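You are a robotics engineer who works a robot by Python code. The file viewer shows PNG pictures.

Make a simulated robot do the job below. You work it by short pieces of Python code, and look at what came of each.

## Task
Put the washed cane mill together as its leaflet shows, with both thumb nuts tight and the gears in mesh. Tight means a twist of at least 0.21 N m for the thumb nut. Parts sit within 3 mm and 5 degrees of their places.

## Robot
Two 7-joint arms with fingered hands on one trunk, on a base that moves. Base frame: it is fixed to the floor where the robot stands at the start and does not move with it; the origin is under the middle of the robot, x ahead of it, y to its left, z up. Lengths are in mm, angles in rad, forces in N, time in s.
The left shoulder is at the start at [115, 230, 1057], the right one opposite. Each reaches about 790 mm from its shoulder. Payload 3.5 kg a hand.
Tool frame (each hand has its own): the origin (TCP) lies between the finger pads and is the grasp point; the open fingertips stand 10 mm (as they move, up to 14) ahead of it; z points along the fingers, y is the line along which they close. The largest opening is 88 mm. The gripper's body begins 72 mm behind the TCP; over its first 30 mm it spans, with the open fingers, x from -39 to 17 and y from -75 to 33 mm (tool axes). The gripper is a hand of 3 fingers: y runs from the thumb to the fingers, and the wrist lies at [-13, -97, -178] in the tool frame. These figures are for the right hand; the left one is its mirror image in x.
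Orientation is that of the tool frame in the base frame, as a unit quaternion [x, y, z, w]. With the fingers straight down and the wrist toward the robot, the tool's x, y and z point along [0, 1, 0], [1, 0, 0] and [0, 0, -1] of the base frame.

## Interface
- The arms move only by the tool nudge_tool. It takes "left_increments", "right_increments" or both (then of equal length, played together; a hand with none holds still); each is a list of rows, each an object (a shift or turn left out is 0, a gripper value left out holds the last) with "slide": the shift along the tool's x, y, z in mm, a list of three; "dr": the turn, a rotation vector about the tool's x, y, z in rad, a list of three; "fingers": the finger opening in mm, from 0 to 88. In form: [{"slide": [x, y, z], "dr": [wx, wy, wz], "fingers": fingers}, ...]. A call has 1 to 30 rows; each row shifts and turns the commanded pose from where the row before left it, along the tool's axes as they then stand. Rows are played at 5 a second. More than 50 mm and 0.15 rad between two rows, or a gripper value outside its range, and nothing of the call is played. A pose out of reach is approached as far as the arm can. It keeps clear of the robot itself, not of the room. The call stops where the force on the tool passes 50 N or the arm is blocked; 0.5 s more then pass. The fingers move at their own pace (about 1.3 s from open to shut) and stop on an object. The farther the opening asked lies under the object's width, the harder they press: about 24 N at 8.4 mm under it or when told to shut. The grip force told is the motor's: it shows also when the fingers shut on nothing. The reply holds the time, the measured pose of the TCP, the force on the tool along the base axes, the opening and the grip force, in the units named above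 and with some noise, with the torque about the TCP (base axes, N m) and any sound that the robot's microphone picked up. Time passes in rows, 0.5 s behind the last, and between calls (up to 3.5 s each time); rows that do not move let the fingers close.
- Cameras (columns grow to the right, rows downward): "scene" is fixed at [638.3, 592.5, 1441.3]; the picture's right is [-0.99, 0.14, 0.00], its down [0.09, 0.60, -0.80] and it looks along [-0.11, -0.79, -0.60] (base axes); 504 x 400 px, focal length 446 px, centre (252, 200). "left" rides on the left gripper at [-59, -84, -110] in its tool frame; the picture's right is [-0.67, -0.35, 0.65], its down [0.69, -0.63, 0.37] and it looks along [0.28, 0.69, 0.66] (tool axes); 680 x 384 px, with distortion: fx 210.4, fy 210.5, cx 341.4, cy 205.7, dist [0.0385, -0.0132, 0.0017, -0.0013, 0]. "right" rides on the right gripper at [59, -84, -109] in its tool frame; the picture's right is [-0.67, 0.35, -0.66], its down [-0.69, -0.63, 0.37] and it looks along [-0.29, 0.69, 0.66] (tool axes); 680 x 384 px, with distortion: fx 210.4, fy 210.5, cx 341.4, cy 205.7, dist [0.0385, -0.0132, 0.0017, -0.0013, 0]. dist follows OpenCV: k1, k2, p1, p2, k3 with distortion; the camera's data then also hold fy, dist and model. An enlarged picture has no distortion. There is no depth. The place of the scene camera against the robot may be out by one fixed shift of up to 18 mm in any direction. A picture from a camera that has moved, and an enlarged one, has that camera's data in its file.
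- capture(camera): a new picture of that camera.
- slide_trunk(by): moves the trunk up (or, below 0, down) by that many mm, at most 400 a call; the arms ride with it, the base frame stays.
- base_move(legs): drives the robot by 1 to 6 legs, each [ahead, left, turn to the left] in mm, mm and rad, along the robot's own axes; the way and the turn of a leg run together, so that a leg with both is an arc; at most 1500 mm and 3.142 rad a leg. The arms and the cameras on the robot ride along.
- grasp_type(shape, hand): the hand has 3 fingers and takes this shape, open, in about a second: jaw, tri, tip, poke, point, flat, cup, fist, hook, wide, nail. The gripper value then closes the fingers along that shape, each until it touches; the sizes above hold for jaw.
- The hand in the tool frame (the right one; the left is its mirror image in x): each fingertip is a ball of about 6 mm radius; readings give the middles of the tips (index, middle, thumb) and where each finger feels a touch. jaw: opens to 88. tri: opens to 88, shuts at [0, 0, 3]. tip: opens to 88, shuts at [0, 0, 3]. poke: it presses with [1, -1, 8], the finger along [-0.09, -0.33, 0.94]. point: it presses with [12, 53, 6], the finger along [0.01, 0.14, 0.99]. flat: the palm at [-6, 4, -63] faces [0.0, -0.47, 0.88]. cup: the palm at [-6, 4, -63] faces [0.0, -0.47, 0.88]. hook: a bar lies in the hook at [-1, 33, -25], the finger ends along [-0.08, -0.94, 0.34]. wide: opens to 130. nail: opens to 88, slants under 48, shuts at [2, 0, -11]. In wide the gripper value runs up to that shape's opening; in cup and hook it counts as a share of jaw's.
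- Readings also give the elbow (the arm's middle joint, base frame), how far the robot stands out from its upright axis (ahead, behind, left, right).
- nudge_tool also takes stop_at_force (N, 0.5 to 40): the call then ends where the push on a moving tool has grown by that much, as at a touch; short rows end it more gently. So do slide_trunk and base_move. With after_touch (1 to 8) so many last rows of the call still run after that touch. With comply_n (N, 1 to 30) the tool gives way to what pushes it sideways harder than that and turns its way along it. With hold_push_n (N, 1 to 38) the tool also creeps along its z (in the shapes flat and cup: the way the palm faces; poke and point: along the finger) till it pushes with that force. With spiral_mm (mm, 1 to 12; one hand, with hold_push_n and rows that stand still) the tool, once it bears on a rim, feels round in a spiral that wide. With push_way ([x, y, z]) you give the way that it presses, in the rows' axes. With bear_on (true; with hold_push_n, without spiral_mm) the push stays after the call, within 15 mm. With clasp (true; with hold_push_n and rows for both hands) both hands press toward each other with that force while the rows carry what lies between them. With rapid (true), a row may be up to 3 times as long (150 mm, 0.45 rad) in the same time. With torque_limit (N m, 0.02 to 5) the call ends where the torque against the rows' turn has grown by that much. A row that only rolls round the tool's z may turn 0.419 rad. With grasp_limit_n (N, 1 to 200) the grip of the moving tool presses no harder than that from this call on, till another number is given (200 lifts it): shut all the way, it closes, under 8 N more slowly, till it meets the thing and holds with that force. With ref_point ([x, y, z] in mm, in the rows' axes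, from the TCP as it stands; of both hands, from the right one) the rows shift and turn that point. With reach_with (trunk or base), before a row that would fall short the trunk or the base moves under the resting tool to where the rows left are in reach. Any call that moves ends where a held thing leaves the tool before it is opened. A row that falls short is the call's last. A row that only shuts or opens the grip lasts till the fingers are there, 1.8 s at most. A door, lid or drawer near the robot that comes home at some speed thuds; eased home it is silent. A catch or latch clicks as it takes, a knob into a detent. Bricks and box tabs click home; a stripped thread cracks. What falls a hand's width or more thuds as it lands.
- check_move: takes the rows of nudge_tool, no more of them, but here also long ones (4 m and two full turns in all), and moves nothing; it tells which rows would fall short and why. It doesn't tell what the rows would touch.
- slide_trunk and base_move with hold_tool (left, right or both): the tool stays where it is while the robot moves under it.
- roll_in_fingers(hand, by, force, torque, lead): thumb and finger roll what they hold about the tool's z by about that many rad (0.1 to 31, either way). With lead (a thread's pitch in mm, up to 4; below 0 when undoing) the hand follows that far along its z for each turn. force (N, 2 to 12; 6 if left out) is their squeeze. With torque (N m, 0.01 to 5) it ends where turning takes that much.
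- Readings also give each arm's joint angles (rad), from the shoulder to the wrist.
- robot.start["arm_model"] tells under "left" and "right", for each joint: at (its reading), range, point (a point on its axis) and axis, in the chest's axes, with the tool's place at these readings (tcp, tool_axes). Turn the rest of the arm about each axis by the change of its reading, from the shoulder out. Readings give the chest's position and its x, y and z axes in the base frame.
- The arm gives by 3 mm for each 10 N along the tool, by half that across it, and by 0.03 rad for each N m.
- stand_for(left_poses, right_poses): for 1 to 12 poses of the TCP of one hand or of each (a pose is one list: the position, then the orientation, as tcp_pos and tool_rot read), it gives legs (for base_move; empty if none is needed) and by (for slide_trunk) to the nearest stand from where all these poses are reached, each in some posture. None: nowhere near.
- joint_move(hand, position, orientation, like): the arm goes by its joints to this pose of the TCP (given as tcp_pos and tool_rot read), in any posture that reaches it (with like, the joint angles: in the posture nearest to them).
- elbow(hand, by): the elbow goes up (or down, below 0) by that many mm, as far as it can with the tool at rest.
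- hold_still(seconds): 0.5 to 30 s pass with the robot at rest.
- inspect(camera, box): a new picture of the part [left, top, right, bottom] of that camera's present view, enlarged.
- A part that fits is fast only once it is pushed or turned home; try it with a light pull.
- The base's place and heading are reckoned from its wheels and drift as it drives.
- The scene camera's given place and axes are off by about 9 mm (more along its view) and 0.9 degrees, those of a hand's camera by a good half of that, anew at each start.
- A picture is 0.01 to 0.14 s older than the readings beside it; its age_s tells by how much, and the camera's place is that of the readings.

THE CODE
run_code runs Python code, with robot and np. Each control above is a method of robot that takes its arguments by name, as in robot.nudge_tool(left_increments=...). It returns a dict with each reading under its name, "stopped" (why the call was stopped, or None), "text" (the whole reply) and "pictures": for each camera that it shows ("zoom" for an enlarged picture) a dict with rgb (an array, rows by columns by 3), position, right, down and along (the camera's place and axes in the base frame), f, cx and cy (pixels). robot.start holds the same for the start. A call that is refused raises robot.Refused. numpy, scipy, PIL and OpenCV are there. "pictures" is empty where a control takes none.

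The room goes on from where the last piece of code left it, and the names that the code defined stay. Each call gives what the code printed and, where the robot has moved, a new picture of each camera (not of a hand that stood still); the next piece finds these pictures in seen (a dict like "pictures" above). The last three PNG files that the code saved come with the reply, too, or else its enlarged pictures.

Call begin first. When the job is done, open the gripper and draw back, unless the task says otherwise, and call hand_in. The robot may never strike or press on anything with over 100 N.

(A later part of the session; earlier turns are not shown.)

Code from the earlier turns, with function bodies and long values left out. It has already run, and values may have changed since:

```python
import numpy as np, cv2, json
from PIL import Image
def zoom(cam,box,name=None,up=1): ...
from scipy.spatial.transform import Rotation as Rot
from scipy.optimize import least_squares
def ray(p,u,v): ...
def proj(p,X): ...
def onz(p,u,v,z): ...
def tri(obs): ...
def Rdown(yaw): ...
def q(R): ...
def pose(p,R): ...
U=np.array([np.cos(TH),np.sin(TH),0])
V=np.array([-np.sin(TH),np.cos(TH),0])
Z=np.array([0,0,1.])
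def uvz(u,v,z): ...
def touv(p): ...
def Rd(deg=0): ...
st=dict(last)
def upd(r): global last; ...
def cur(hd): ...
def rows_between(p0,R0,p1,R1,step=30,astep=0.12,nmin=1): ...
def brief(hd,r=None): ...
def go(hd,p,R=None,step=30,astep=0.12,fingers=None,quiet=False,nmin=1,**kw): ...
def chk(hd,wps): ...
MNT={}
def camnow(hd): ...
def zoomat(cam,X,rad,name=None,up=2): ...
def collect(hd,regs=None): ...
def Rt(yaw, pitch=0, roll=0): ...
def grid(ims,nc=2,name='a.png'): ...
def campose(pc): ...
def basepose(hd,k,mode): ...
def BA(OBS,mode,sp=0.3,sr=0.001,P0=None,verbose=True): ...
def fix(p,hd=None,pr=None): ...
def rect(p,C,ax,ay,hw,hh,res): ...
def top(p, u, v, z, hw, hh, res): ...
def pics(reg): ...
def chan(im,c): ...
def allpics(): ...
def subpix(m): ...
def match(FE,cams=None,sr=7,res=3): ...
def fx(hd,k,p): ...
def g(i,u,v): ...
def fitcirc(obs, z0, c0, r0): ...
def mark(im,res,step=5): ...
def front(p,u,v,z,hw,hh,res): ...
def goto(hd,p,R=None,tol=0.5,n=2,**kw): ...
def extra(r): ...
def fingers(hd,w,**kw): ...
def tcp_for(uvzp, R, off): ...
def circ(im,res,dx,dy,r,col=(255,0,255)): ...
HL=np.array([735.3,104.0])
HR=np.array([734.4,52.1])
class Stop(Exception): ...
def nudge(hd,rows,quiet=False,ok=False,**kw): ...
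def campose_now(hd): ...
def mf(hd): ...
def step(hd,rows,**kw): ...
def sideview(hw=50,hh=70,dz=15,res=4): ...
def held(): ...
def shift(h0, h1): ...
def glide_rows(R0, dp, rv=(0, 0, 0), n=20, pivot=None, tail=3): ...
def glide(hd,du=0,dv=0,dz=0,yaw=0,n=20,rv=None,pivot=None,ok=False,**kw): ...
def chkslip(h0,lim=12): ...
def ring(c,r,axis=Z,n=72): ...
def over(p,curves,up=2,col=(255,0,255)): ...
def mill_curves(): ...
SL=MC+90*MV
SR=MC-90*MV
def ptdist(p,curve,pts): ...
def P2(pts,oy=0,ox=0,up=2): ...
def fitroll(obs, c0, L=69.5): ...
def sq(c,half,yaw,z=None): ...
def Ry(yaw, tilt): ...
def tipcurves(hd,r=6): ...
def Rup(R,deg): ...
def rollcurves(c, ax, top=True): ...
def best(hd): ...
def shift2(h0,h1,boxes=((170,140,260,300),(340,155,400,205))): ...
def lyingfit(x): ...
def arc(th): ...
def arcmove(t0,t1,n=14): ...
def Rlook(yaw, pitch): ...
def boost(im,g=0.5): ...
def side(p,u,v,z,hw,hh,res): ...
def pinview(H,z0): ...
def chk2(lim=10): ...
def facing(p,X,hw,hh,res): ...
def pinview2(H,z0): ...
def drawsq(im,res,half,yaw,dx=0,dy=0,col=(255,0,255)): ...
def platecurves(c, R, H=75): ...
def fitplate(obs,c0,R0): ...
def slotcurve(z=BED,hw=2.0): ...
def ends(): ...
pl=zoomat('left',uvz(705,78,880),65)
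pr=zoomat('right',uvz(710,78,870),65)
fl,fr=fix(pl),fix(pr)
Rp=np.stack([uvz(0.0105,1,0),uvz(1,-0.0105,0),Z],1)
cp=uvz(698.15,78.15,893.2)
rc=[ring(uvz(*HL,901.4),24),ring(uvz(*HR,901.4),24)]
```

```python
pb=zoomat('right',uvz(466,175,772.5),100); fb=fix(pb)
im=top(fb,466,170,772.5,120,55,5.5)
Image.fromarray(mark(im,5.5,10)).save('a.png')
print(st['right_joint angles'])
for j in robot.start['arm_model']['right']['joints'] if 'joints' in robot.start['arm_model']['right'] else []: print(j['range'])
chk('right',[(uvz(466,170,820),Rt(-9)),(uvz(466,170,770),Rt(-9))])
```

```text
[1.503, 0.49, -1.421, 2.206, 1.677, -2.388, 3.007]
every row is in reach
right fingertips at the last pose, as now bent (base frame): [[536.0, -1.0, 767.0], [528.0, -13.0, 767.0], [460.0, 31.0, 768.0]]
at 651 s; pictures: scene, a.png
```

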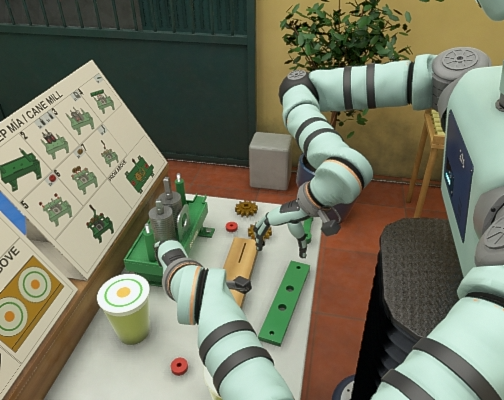

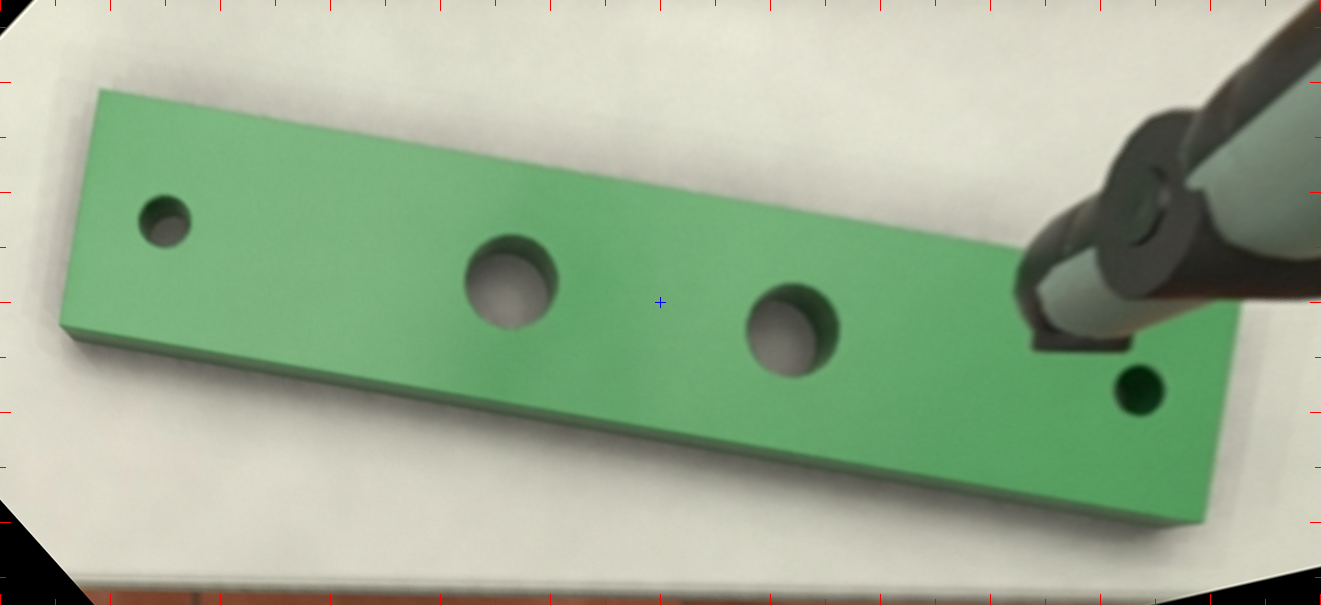

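```python
am=robot.start['arm_model']['right']
print(type(am), am.keys() if isinstance(am,dict) else len(am))
try:
    for k,v in am.items():
        if isinstance(v,list) and isinstance(v[0],dict): print([j['range'] for j in v])
        elif isinstance(v,dict): print(k,v.get('range'))
except Exception as e: print(e)
r=upd(robot.elbow(hand='right',by=-50)); print(r['stopped'], st['right_joint angles'], touv(st['right_elbow'])); brief('right')
```

```text
<class 'dict'> dict_keys(['at', 'range', 'point', 'axis', 'slides', 'tcp', 'tool_axes'])
None [1.456, 0.48, -1.382, 2.199, 1.703, -2.461, 3.026] [ 475.893 -120.199 1071.7  ]
t=651.9 right uvz=[481.3 152.  882.7] yaw=-9.2 tilt=[-0.4  0.3] F=[ 0.6 -0.2 -0.7] T=[0.02 0.01 0.03] w=71.2 ff=0.1 stop=None
at 652 s; pictures: scene
```

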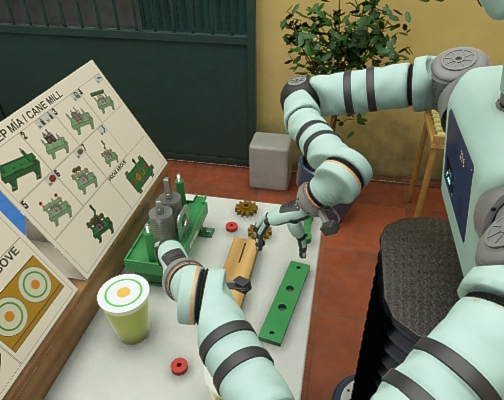

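```python
print(am['range'])
BC=np.array([465.4,171.4]); BY=-9.84
chk('right',[(uvz(*BC,830),Rt(BY)),(uvz(*BC,771),Rt(BY)),(uvz(*BC,800),Rt(BY)),(uvz(480,110,805),Rt(-5)),(uvz(500,78,860),Rt(-1)),(uvz(640,78,940),Rt(-1)),(uvz(735,78,975),Rt(-1)),(uvz(735,78,910),Rt(-1))])
```

```text
[[-1.15192, 2.96706], [-0.40143, 2.56563], [-2.56563, 2.56563], [0.03491, 2.51327], [-2.86234, 2.86234], [-2.86234, 2.86234], [-3.00197, 3.00197]]
right hand would fall short: row 1 (row 1: joint 7 at its end (1 is at the shoulder); short by 26.0 mm and 0.017 rad; another posture of the arm reaches the last pose; with reach_with the robot looks for a place from which the rows are in reach)
right fingertips at the last pose, as now bent (base frame): [[761.0, -170.0, 905.0], [755.0, -184.0, 905.0], [681.0, -150.0, 906.0]]
at 652 s; pictures: scene
```

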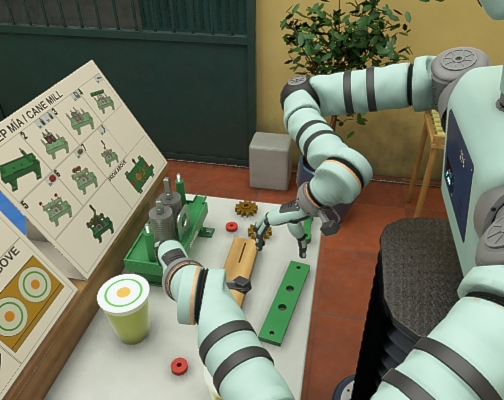

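```python
r=upd(robot.elbow(hand='right',by=40)); print(r['stopped'], st['right_joint angles'], touv(st['right_elbow'])); brief('right')
chk('right',[(uvz(480,152,830),Rt(BY)),(uvz(*BC,810),Rt(BY)),(uvz(*BC,771),Rt(BY)),(uvz(*BC,800),Rt(BY)),(uvz(480,110,805),Rt(-5)),(uvz(500,78,860),Rt(-1)),(uvz(640,78,940),Rt(-1)),(uvz(735,78,975),Rt(-1)),(uvz(735,78,910),Rt(-1))])
```

```text
None [1.571, 0.497, -1.475, 2.203, 1.667, -2.3, 3.007] [ 481.291 -113.714 1101.8  ]
t=652.7 right uvz=[481.2 152.1 882.6] yaw=-9.2 tilt=[-0.3  0.2] F=[-0.2  0.  -1. ] T=[-0.03  0.01 -0.03] w=71.2 ff=0.1 stop=None
every row is in reach
right fingertips at the last pose, as now bent (base frame): [[761.0, -171.0, 905.0], [755.0, -184.0, 905.0], [681.0, -150.0, 906.0]]
at 653 s; pictures: scene
```

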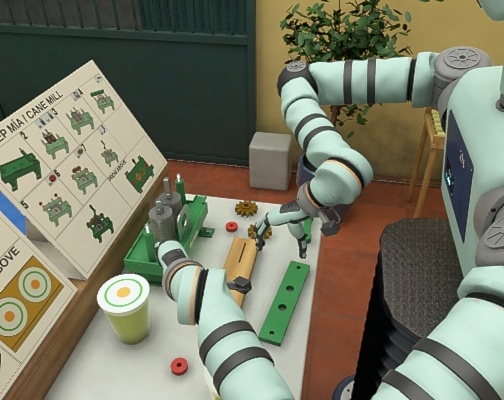

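```python
go('right',uvz(480,152,825),Rt(BY),fingers=58,step=15,stop_at_force=8)
goto('right',uvz(*BC,795),Rt(BY),step=10,stop_at_force=8)
print(st['right_joint angles'], touv(st['right_elbow']), st['right_fingertips'])
def barcurves(c,yaw,ztop,R=None,bottom=True):
    if R is None:
        a=np.radians(yaw); R=np.stack([uvz(np.cos(a),np.sin(a),0),uvz(-np.sin(a),np.cos(a),0),Z],1)
    c=uvz(c[0],c[1],ztop) if len(c)==2 else c
    e,l,n=R[:,0],R[:,1],R[:,2]; out=[]
    for dz in ([0,-10] if bottom else [0]):
        out.append(np.array([c+dz*n+22*i*e+105*j*l for i,j in((1,1),(1,-1),(-1,-1),(-1,1),(1,1))]))
    for s_,r_ in((90,4.75),(26,8.5),(-26,8.5),(-90,4.75)): out.append(ring(c+s_*l,r_,n))
    return out
pb=zoomat('right',uvz(*BC,772.5),50); fb=fix(pb)
Image.fromarray(over(fb,barcurves(BC,BY,772.5)+tipcurves('right'))).save('a.png')
print(touv(best('right')))
```

```text
t=655.4 right uvz=[478.2 149.5 825.3] yaw=-9.8 tilt=[-0.3  0.1] F=[-0.2 -0.6  0.7] T=[-0.    0.01  0.01] w=60.6 ff=0.1 stop=None
t=658.5 right uvz=[465.4 172.1 794.5] yaw=-9.8 tilt=[ 0.1 -0.1] F=[0.2 0.6 0.3] T=[0.02 0.04 0.  ] w=60.6 ff=0.0 stop=None
[1.391, 0.349, -1.611, 2.042, 1.398, -2.25, 2.997] [ 465.88   -86.741 1036.8  ] [[6.9, 34.3, 4.1], [-7.4, 35.3, 2.5], [-0.2, -36.0, 3.3]]
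[465.37  172.585 794.505]
at 658 s; pictures: scene, right, a.png
```

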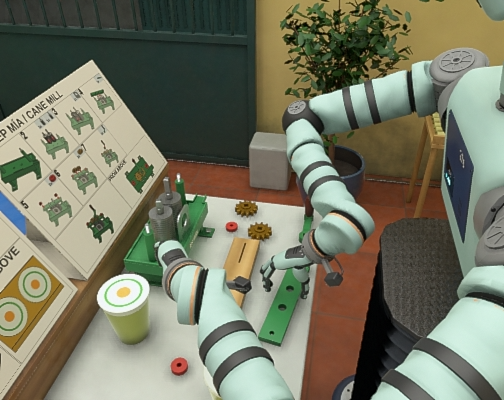

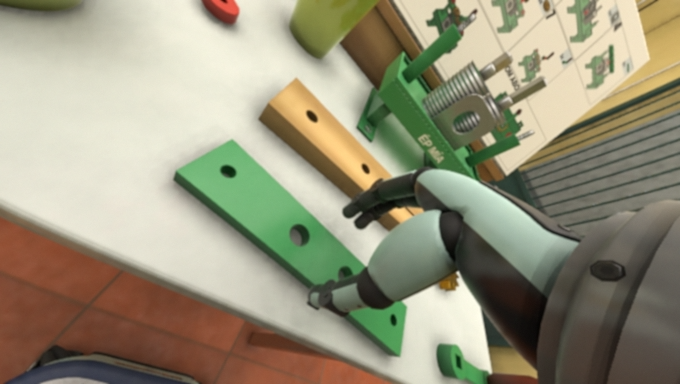

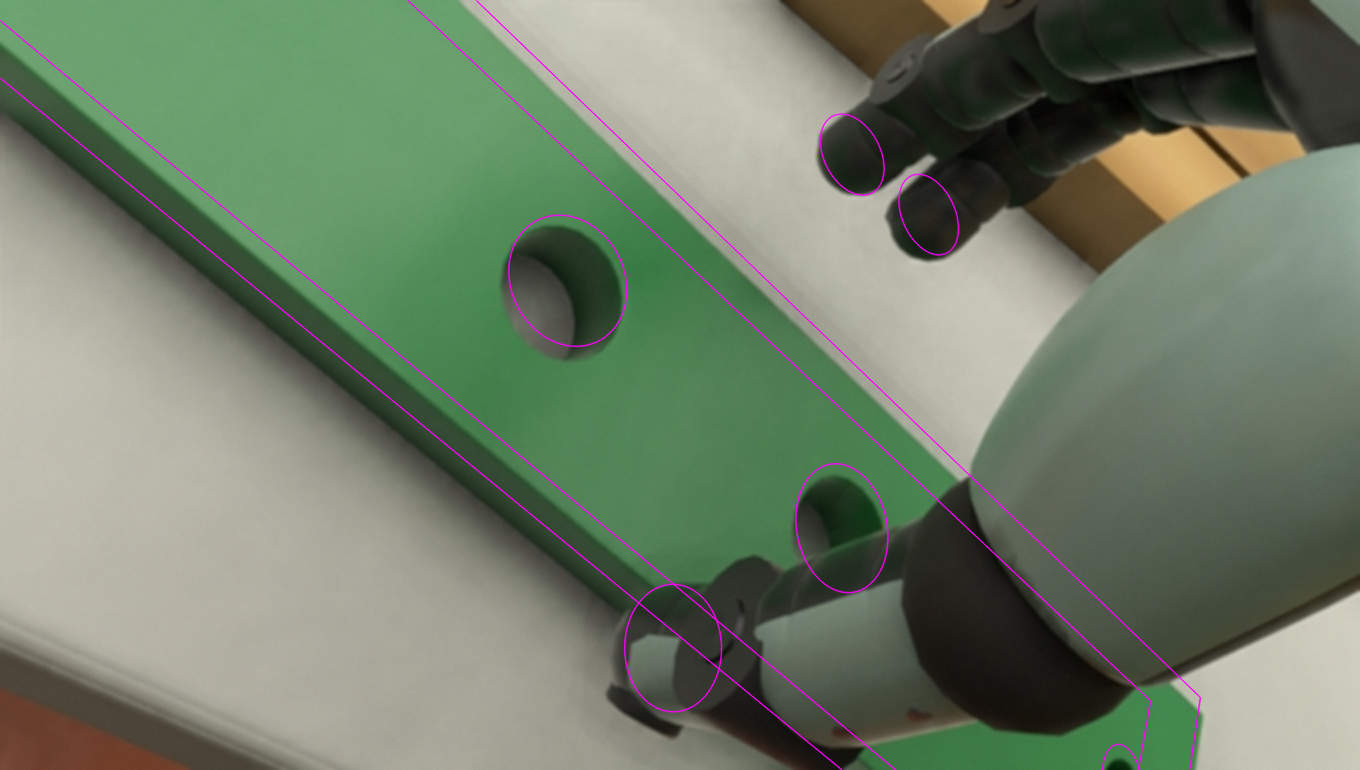

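```python
def tcp_of(p):
    P,R=campose(p); t,Rm=MNT[p['cam']]; Rt_=R@Rm.T
    return P-Rt_@t,Rt_
def circfit(p,pts,z,r=None):
    Q=np.array([touv(onz(p,*q,z))[:2] for q in pts])
    f=lambda x: np.linalg.norm(Q-x[:2],axis=1)-(x[2] if r is None else r)
    s_=least_squares(f,np.r_[Q.mean(0),8]); return s_.x.round(2)
pc,Rc=tcp_of(pb); print(touv(pc))
hl=circfit(fb,P2([(500,285),(520,237),(555,225),(600,243),(626,300),(612,345),(570,361),(520,335)]),772.5); print(hl)
e1=[touv(onz(fb,*q,772.5))[:2] for q in P2([(0,42),(640,579)])]; e2=[touv(onz(fb,*q,772.5))[:2] for q in P2([(460,0),(955,480)])]
print(e1,e2,[np.degrees(np.arctan2(-(a-b)[0],(a-b)[1])) for a,b in (e1,e2)])
cen=hl[:2]-26*np.array([np.sin(np.radians(9.84)),np.cos(np.radians(9.84))]); print('centre',cen,'offset',cen-touv(pc)[:2])
```

```text
[465.371 173.076 794.509]
[468.06 196.77   8.89]
[array([457.051, 262.078]), array([441.225, 173.596])] [array([495.394, 226.28 ]), array([477.336, 126.87 ])] [np.float64(-10.141054012116287), np.float64(-10.295709447412287)]
centre [463.617 171.152] offset [-1.755 -1.923]
at 658 s; pictures: none, as the robot has not moved
```

```python
step('right',[{'fingers':53},{},{}])
glide('right',-1.5,-1.8,-15,yaw=-0.3,n=10,stop_at_force=4)
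print(st['right_fingertips'], st['right_joint angles'])
r=step('right',[{'slide':[0,0,0.6]}]*20,stop_at_force=2.5)
r=upd(robot.hold_still(seconds=0.5)); print(mf('right'), st['right_fingertips'], st.get('right_touch'))
pb=zoomat('right',uvz(463.3,171.2,772.5),45); fb=fix(pb); print(touv(tcp_of(pb)[0]))
Image.fromarray(over(fb,barcurves((463.3,171.2),-10.1,772.5)+tipcurves('right'))).save('a.png')
```

```text
t=659.6 uvz=[465.4 172.  794.5] mF=[-0.174  0.078  0.08 ] T=[ 0.01 -0.02  0.01] w=52.2 ff=0.0  
t=662.5 uvz=[462.9 169.7 779.3] mF=[-0.245 -0.242 -0.28 ] T=[ 0.02  0.01 -0.03] w=52.5 ff=0.1  
[[6.4, 32.7, 3.8], [-6.9, 32.1, 2.2], [-0.4, -32.2, 2.1]] [1.361, 0.339, -1.634, 2.014, 1.353, -2.231, 2.991]
t=666.9 uvz=[465.  169.7 770.9] mF=None T=[0.02 0.01 0.01] w=52.5 ff=0.1 stopped in row 20 (right hand): the force on the tool changed by as much as was asked; the commanded pose now lies on the row's line, as far along as the tool got 
[ 0.251 -0.21  -0.1  ] [[6.4, 32.7, 3.8], [-6.9, 32.1, 2.2], [-0.4, -32.2, 2.1]] [None, [-8.4, 22.5, 2.1], None]
[465.568 168.519 769.73 ]
at 667 s; pictures: scene, right, a.png
```

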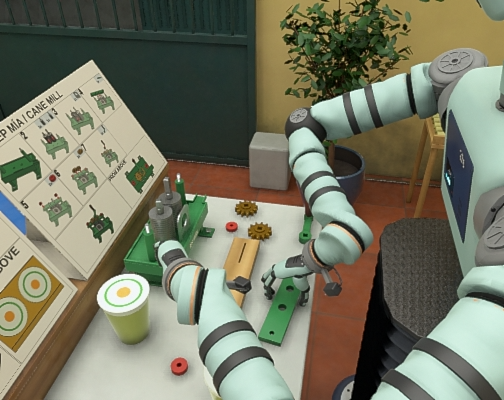

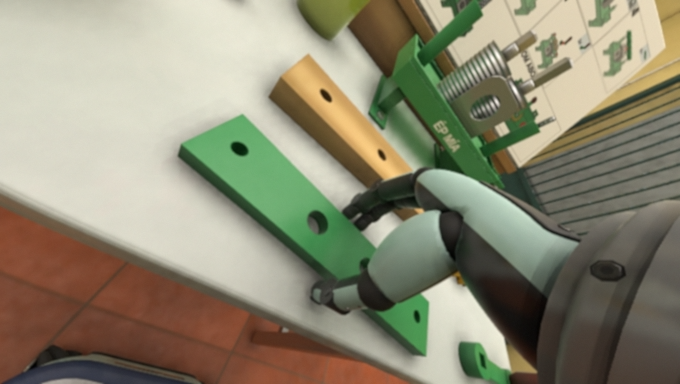

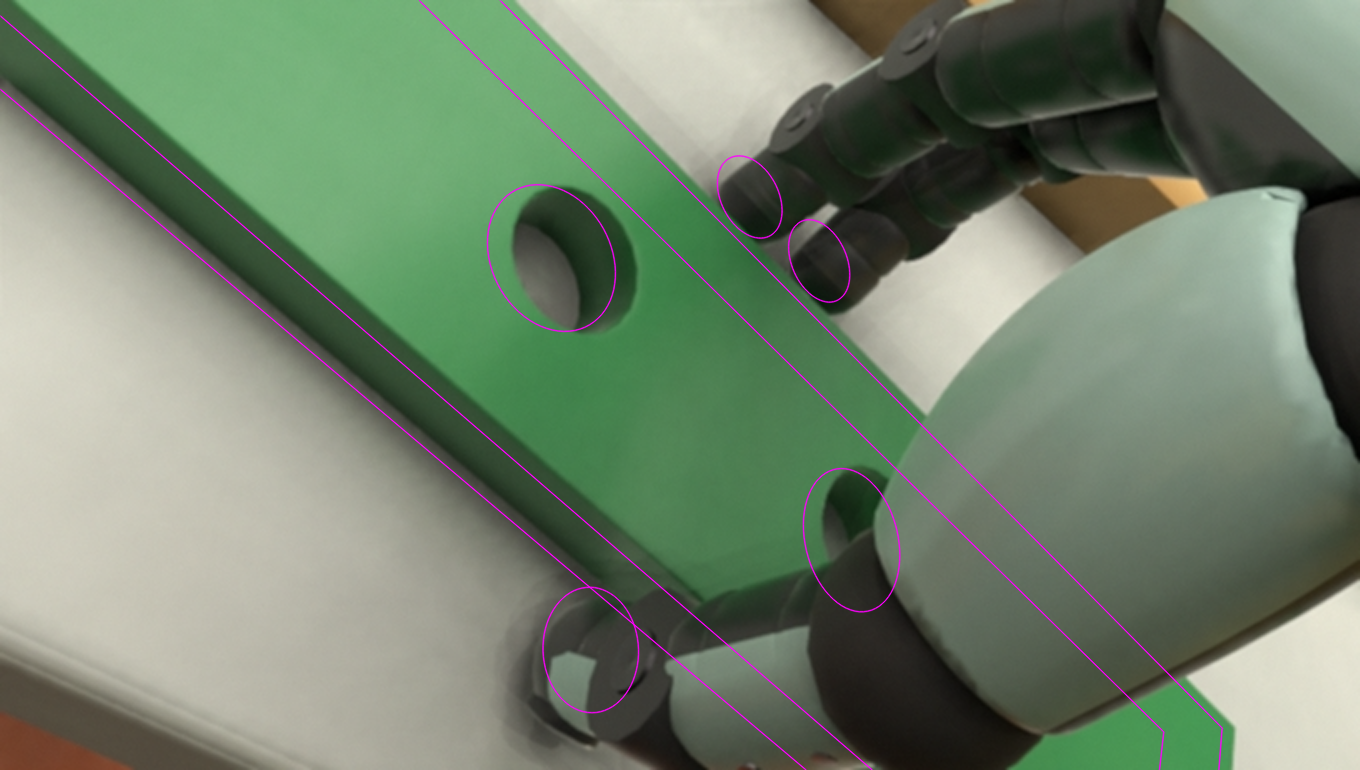

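```python
glide('right',0.4,0.4,0.3,n=2)
r=step('right',[{'fingers':44},{},{},{}])
r=step('right',[{'fingers':0},{},{},{}],grasp_limit_n=200)
print(st['right_fingertips'], st.get('right_touch'))
pb=zoomat('right',uvz(463.3,171.2,772.5),45); fb=fix(pb); pc,Rc=tcp_of(pb); print(touv(pc))
Image.fromarray(over(fb,barcurves(touv(pc)[:2],-10.1,pc[2]+1.2)+tipcurves('right'))).save('a.png')
pw=robot.capture(camera='right')['pictures']['right']; pw['cam']='right'
Image.fromarray(over(fix(pw),barcurves(touv(tcp_of(pw)[0])[:2],-10.1,tcp_of(pw)[0][2]+1.2))).save('b.png')
```

```text
t=668.5 uvz=[463.7 169.6 770. ] mF=[-0.199  0.027  0.29 ] T=[ 0.01  0.01 -0.01] w=52.5 ff=0.0  
t=669.9 uvz=[463.8 169.6 769.9] mF=[ 0.085  0.092 -0.1  ] T=[-0.03 -0.01  0.  ] w=44.4 ff=0.0  
t=671.3 uvz=[463.9 169.7 769.8] mF=[0.682 0.169 0.11 ] T=[-0.    0.03 -0.01] w=35.0 ff=23.9  
[[7.1, 25.3, 2.0], [-7.9, 26.2, 3.3], [0.1, -24.9, 3.9]] [[6.9, 22.1, 3.1], [-7.8, 23.1, 2.3], [-0.1, -22.0, 3.4]]
[465.18  168.549 769.761]
at 671 s; pictures: scene, right, a.png, b.png
```

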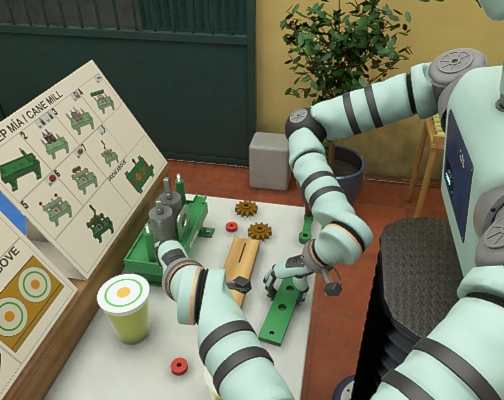

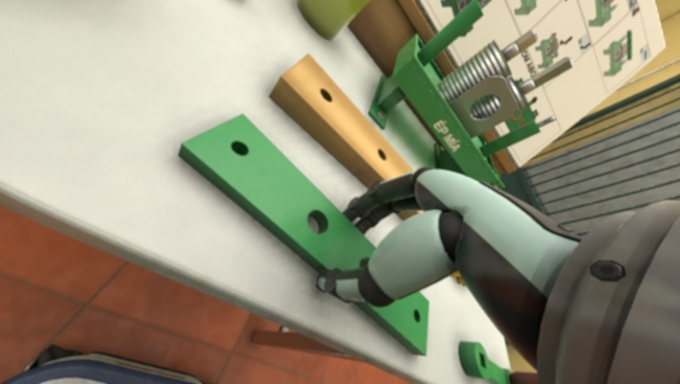

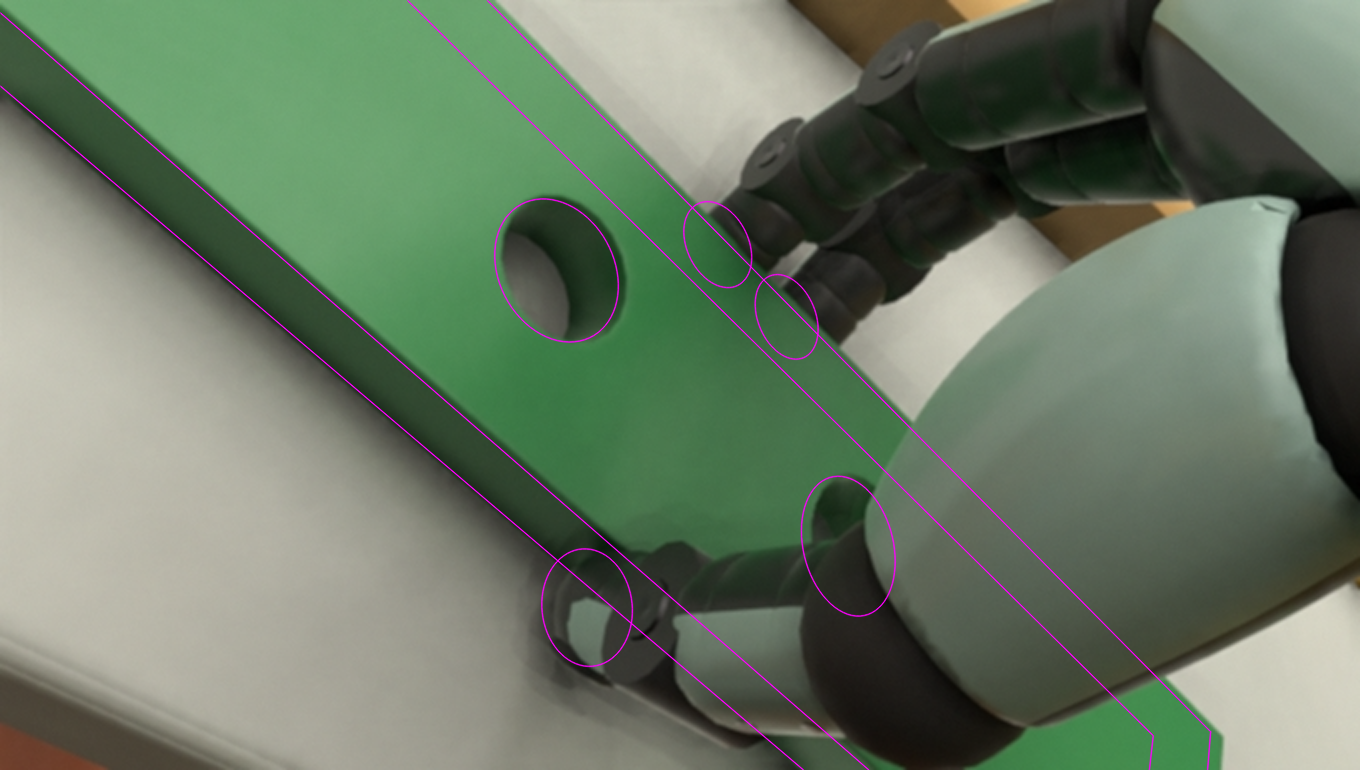

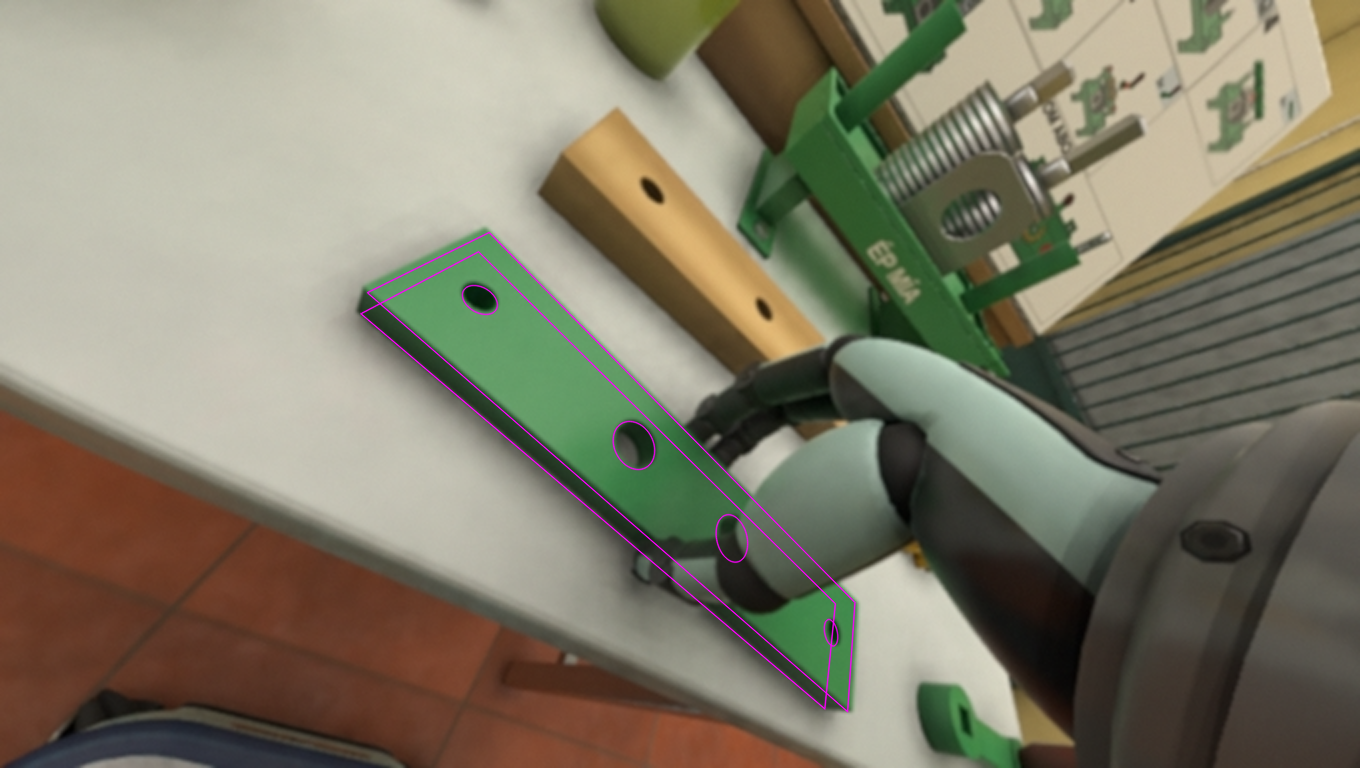

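```python
def heldbar():
    return robot.inspect(camera='right',box=[150,90,450,370])['pictures']['zoom']['rgb']
h0=heldbar()
glide('right',0,0,10,n=12)
h1=heldbar()
r=upd(robot.hold_still(seconds=2)); print(mf('right'), touv(st['right_torque']), st['right_grip_width'], st['right_touch'])
h2=heldbar()
grid([h0,h1,h2],3,'a.png'); print(h0.shape)
```

```text
t=674.4 uvz=[464.6 171.6 780.4] mF=[ 0.272 -0.024 -6.94 ] T=[-0.03 -0.02 -0.02] w=34.2 ff=23.7  
[-0.159  0.189 -7.   ] [-0.016 -0.048  0.02 ] 34.2 [[6.7, 21.5, 2.2], [-8.3, 21.4, 4.2], [-0.5, -21.8, 3.2]]
(385, 680, 3)
at 676 s; pictures: scene, right
```

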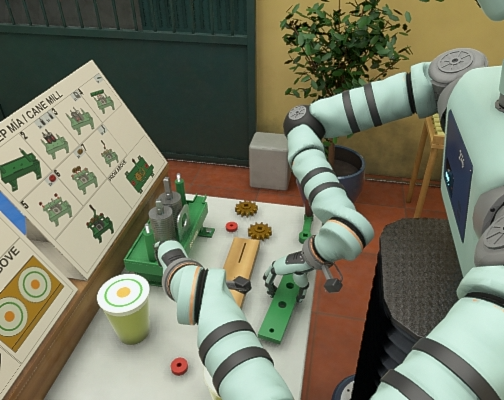

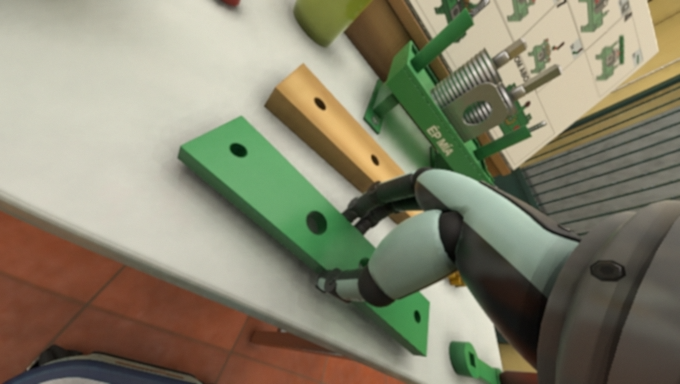

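```python
r=upd(robot.hold_still(seconds=3)); h3=heldbar()
def greenmask(im):
    im=im.astype(int); return ((im[...,1]-im[...,0])>22)&((im[...,1]-im[...,2])>18)
def edges(a,b):
    ea=cv2.Canny(cv2.GaussianBlur(a,(3,3),0),25,60); out=b.copy(); out[ea>0]=(255,0,255); return out
grid([edges(h0,h1),edges(h1,h3)],1,'b.png')
```

```text
at 679 s; pictures: scene, b.png
```

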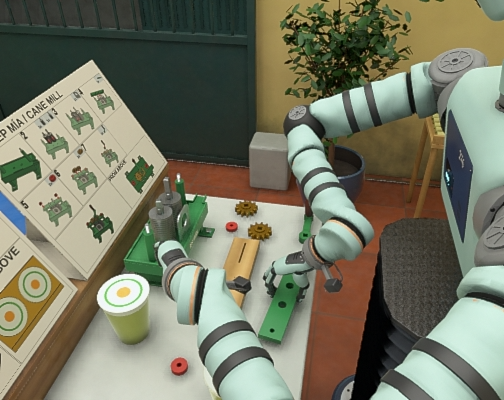

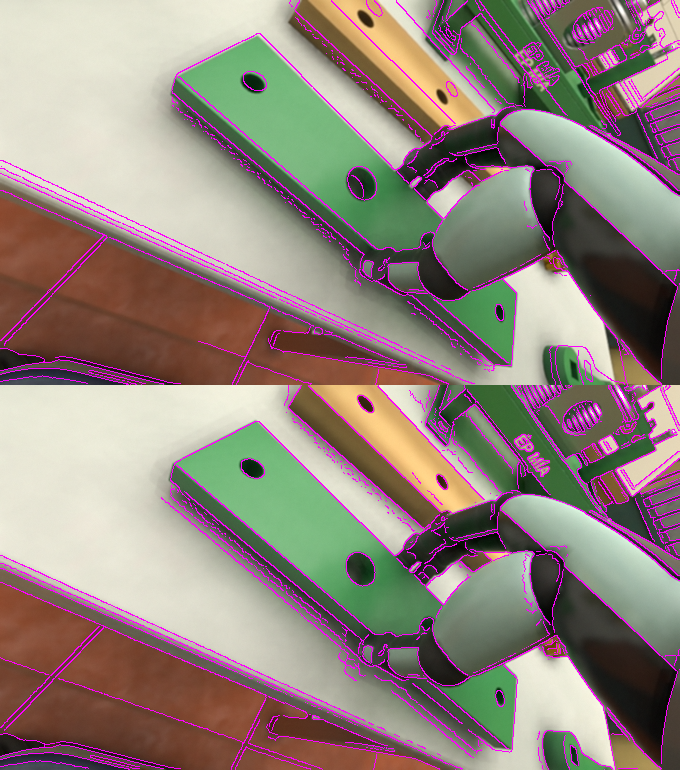

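```python
chk('right',[(uvz(470,160,805),Rt(-10)),(uvz(530,95,830),Rt(-5)),(uvz(620,78,900),Rt(-1)),(uvz(660,78,972),Rt(-1)),(uvz(735,78,972),Rt(-1))])
glide('right',5,-11,25,n=14)
glide('right',60,-65,25,yaw=5,n=26); print(st['right_joint angles'],touv(st['right_elbow']))
glide('right',90,-17,70,yaw=4,n=27); print(st['right_joint angles'],touv(st['right_elbow']))
h4=heldbar(); grid([edges(h1,h4)],1,'b.png'); brief('right')
```

```text
every row is in reach
right fingertips at the last pose, as now bent (base frame): [[747.0, -165.0, 968.0], [743.0, -180.0, 968.0], [697.0, -156.0, 969.0]]
t=683.1 uvz=[469.5 158.3 804.2] mF=[ 0.115 -0.183 -7.17 ] T=[0.01 0.03 0.01] w=33.5 ff=24.3  
t=689.0 uvz=[529.   92.3 830.3] mF=[-0.056 -0.083 -7.04 ] T=[0.01 0.01 0.  ] w=33.3 ff=23.8  
[1.377, 0.709, -1.497, 2.164, 1.237, -1.97, 2.552] [ 456.574 -191.63  1070.3  ]
t=695.1 uvz=[619.4  77.  900. ] mF=[-0.318 -0.214 -6.68 ] T=[-0.01 -0.03  0.01] w=33.3 ff=24.1  
[1.475, 0.827, -1.325, 1.972, 1.323, -1.716, 2.079] [ 455.76  -213.139 1114.3  ]
t=695.1 right uvz=[619.4  77.  900. ] yaw=-1.3 tilt=[-0.1 -0.1] F=[ 0.3  0.1 -6.8] T=[-0.01 -0.03  0.01] w=33.3 ff=24.1 stop=None
at 695 s; pictures: scene, right, b.png
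```

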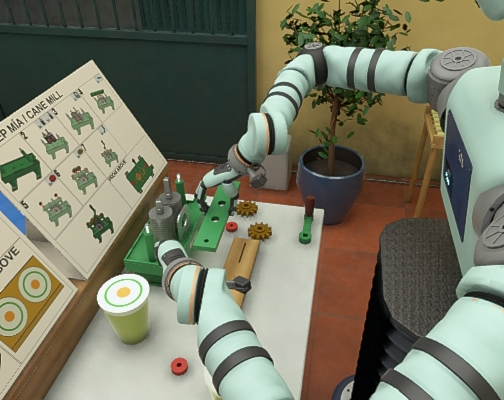

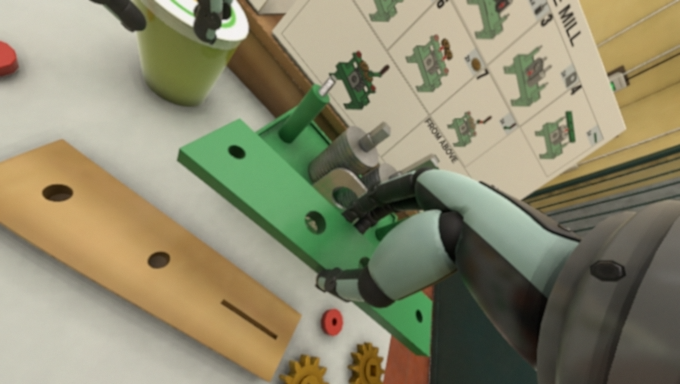

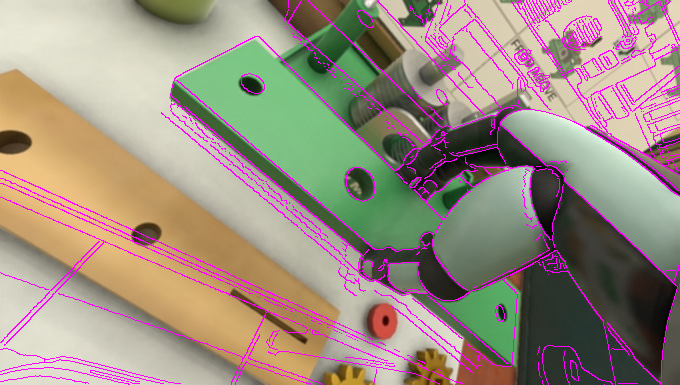

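```python
glide('right',40,1,74,n=20)
glide('right',75,0,0,n=22,stop_at_force=6); brief('right')
pl=zoomat('left',uvz(735,95,940),75); pr=zoomat('right',uvz(735,100,950),95)
fl,fr=fix(pl),fix(pr); pc,Rc=tcp_of(pr); print(touv(pc))
def millc():
    cs=[ring(uvz(*HL,901.4),24),ring(uvz(*HR,901.4),24),sq(uvz(*HL,933.2),4,15.5),sq(uvz(*HR,952),4,0)]
    for s_ in(SL,SR): cs+=[ring(uvz(*s_,902.5),10),ring(uvz(*s_,921.5),3)]
    return cs
Image.fromarray(over(fl,millc())).save('a.png'); Image.fromarray(over(fr,millc())).save('b.png')
```

```text
t=699.8 uvz=[659.7  78.8 973.9] mF=[ 0.327  0.344 -7.05 ] T=[0.01 0.03 0.02] w=33.3 ff=23.7  
t=705.2 uvz=[735.9  77.5 973.9] mF=[-0.314  0.147 -7.25 ] T=[-0.04 -0.04 -0.03] w=33.0 ff=23.8  
t=705.2 right uvz=[735.9  77.5 973.9] yaw=-1.3 tilt=[-0.1 -0.1] F=[ 0.9  1.  -7. ] T=[-0.04 -0.04 -0.03] w=33.0 ff=23.8 stop=None
[736.169  77.987 974.019]
at 705 s; pictures: scene, right, a.png, b.png
```

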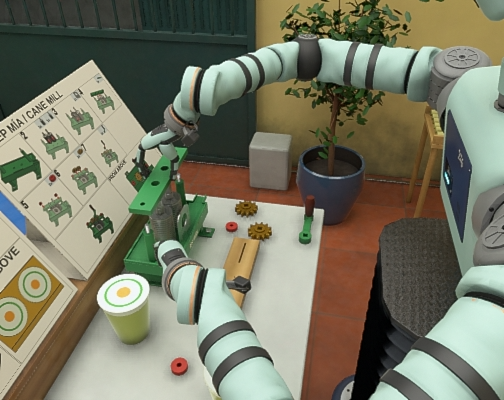

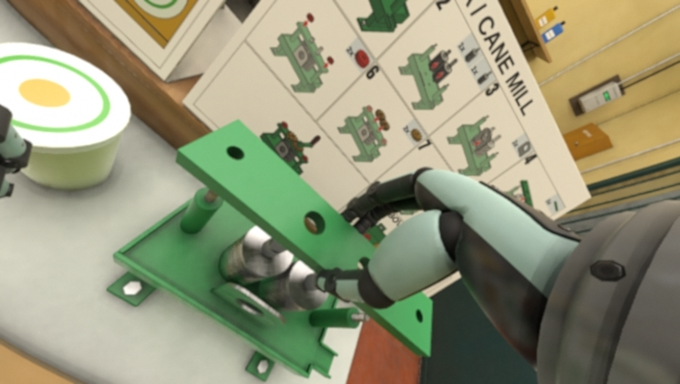

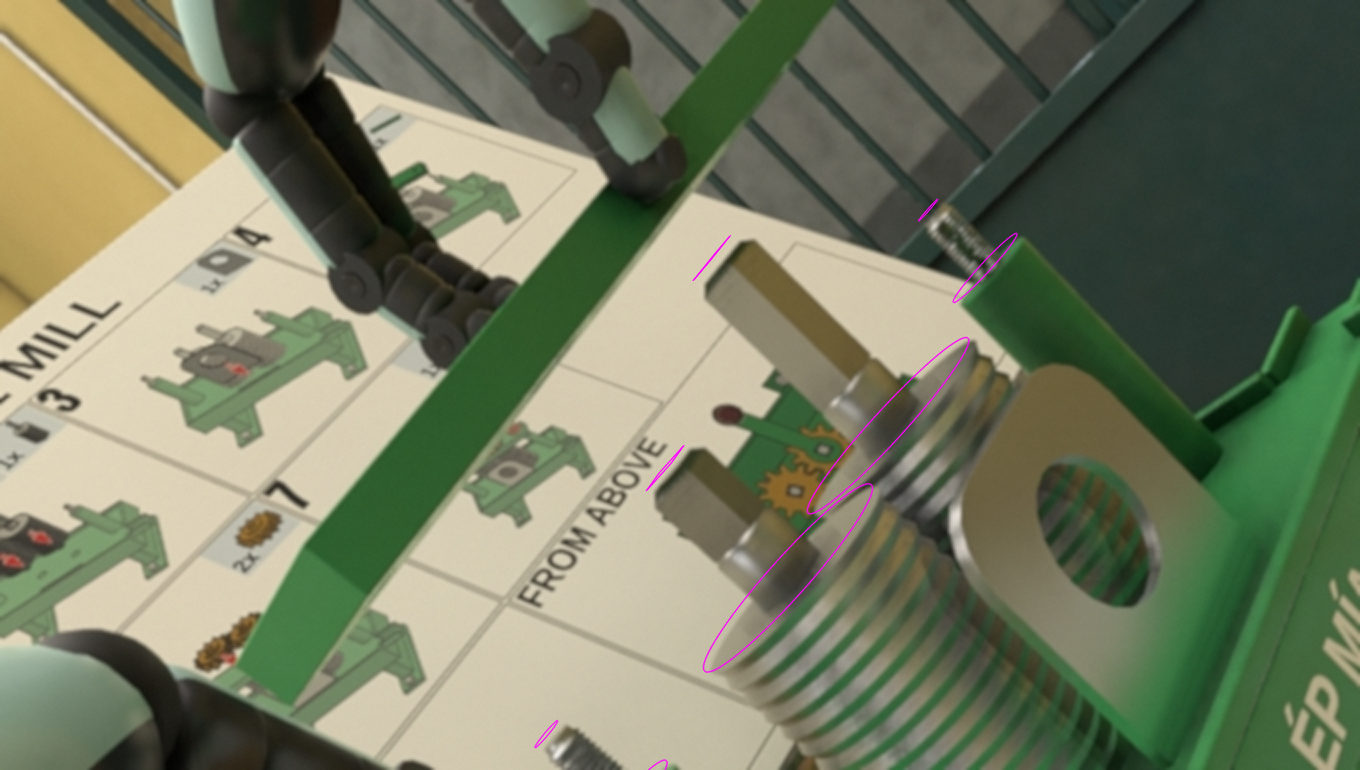

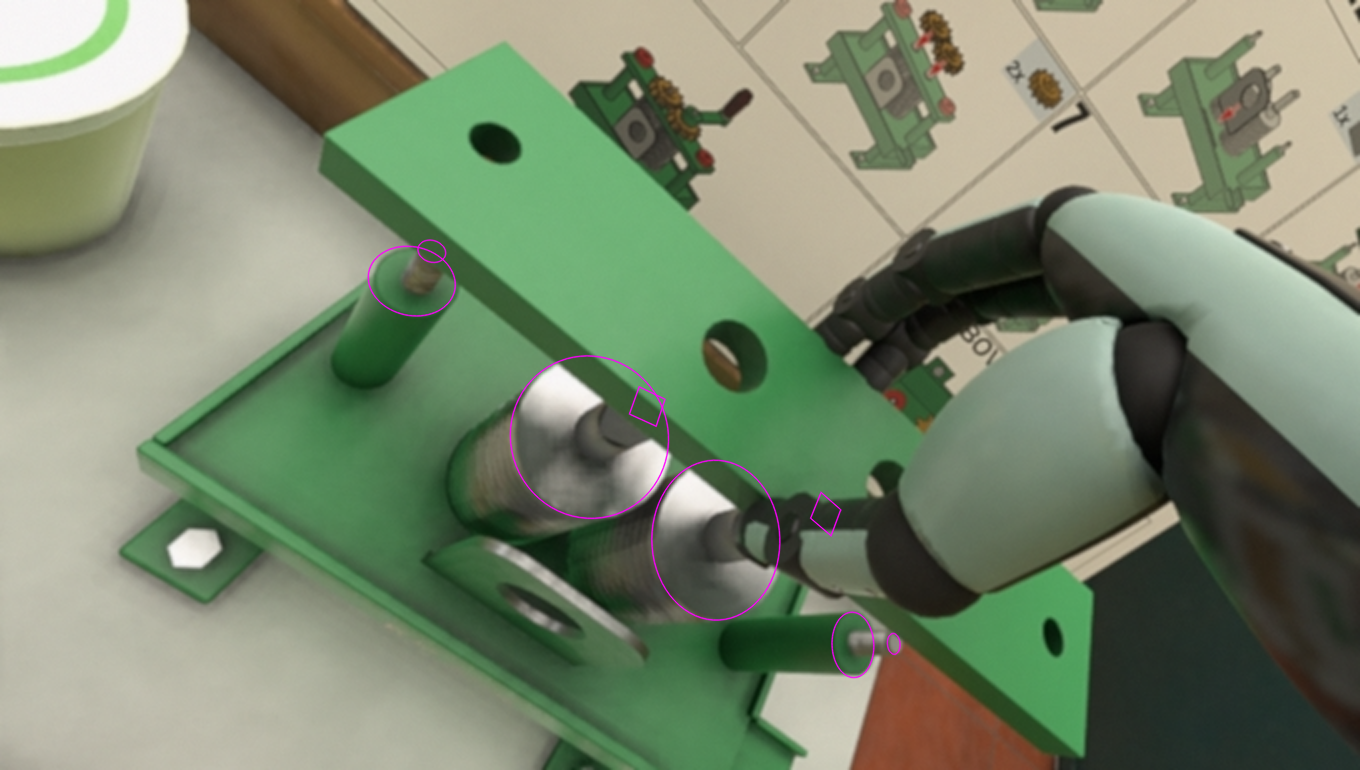

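```python
def fitbar(obs,c0,R0,L=None,show=True):
    def un(x): return c0+x[:3],Rot.from_rotvec(x[3:6]/100).as_matrix()@R0
    def f(x):
        c,R=un(x); r=[]
        for p,m,px in obs:
            m=np.array(m,float)
            if abs(abs(m[1])-105)<1e-6: m[1]=np.sign(m[1])*(105+x[6] if L is None else L)
            r+=list(proj(p,c+R@m)[0]-P2([px])[0])
        return r+[x[6]*0.01]
    s_=least_squares(f,np.zeros(7),loss='soft_l1'); c,R=un(s_.x)
    if show: print('top centre',touv(c).round(2),'yaw',np.degrees(np.arctan2(-touv(R[:,1])[0],touv(R[:,1])[1])).round(2),'normal',touv(R[:,2]).round(4),'L',round(105+s_.x[6],2),'res',np.round(s_.fun,1))
    return c,R
RB0=np.stack([U,V,Z],1)
oR=[(fr,(-22,105,0),(325,134)),(fr,(22,105,0),(505,41)),(fr,(22,-105,0),(1094,593)),(fr,(-22,-105,0),(1084,758)),(fr,(-22,105,-10),(318,168)),(fr,(0,90,0),(495,143)),(fr,(0,26,0),(734,356)),(fr,(0,-90,0),(1052,637))]
oL=[(fl,(-22,105,-10),(366,596)),(fl,(-22,105,0),(303,547)),(fl,(22,105,0),(234,667)),(fl,(22,105,-10),(294,706))]
c,R=fitbar(oR,uvz(735,78,975),RB0)
print('in tool',(Rc.T@(c-pc)).round(2))
grid([over(fl,barcurves(c,0,0,R)),over(fr,barcurves(c,0,0,R))],1,'a.png')
```

```text
top centre [735.51  78.88 975.29] yaw -0.93 normal [0.003 0.053 0.999] L 105.96 res [-0.5  0.3  0.2  0.3 -0.3 -0.2 -0.3  0.2  0.1 -0.6  0.2  0.4  0.2 -0.5  0.6 -0.   0. ]
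in tool [ 0.87 -0.68 -1.27]
at 705 s; pictures: a.png
```

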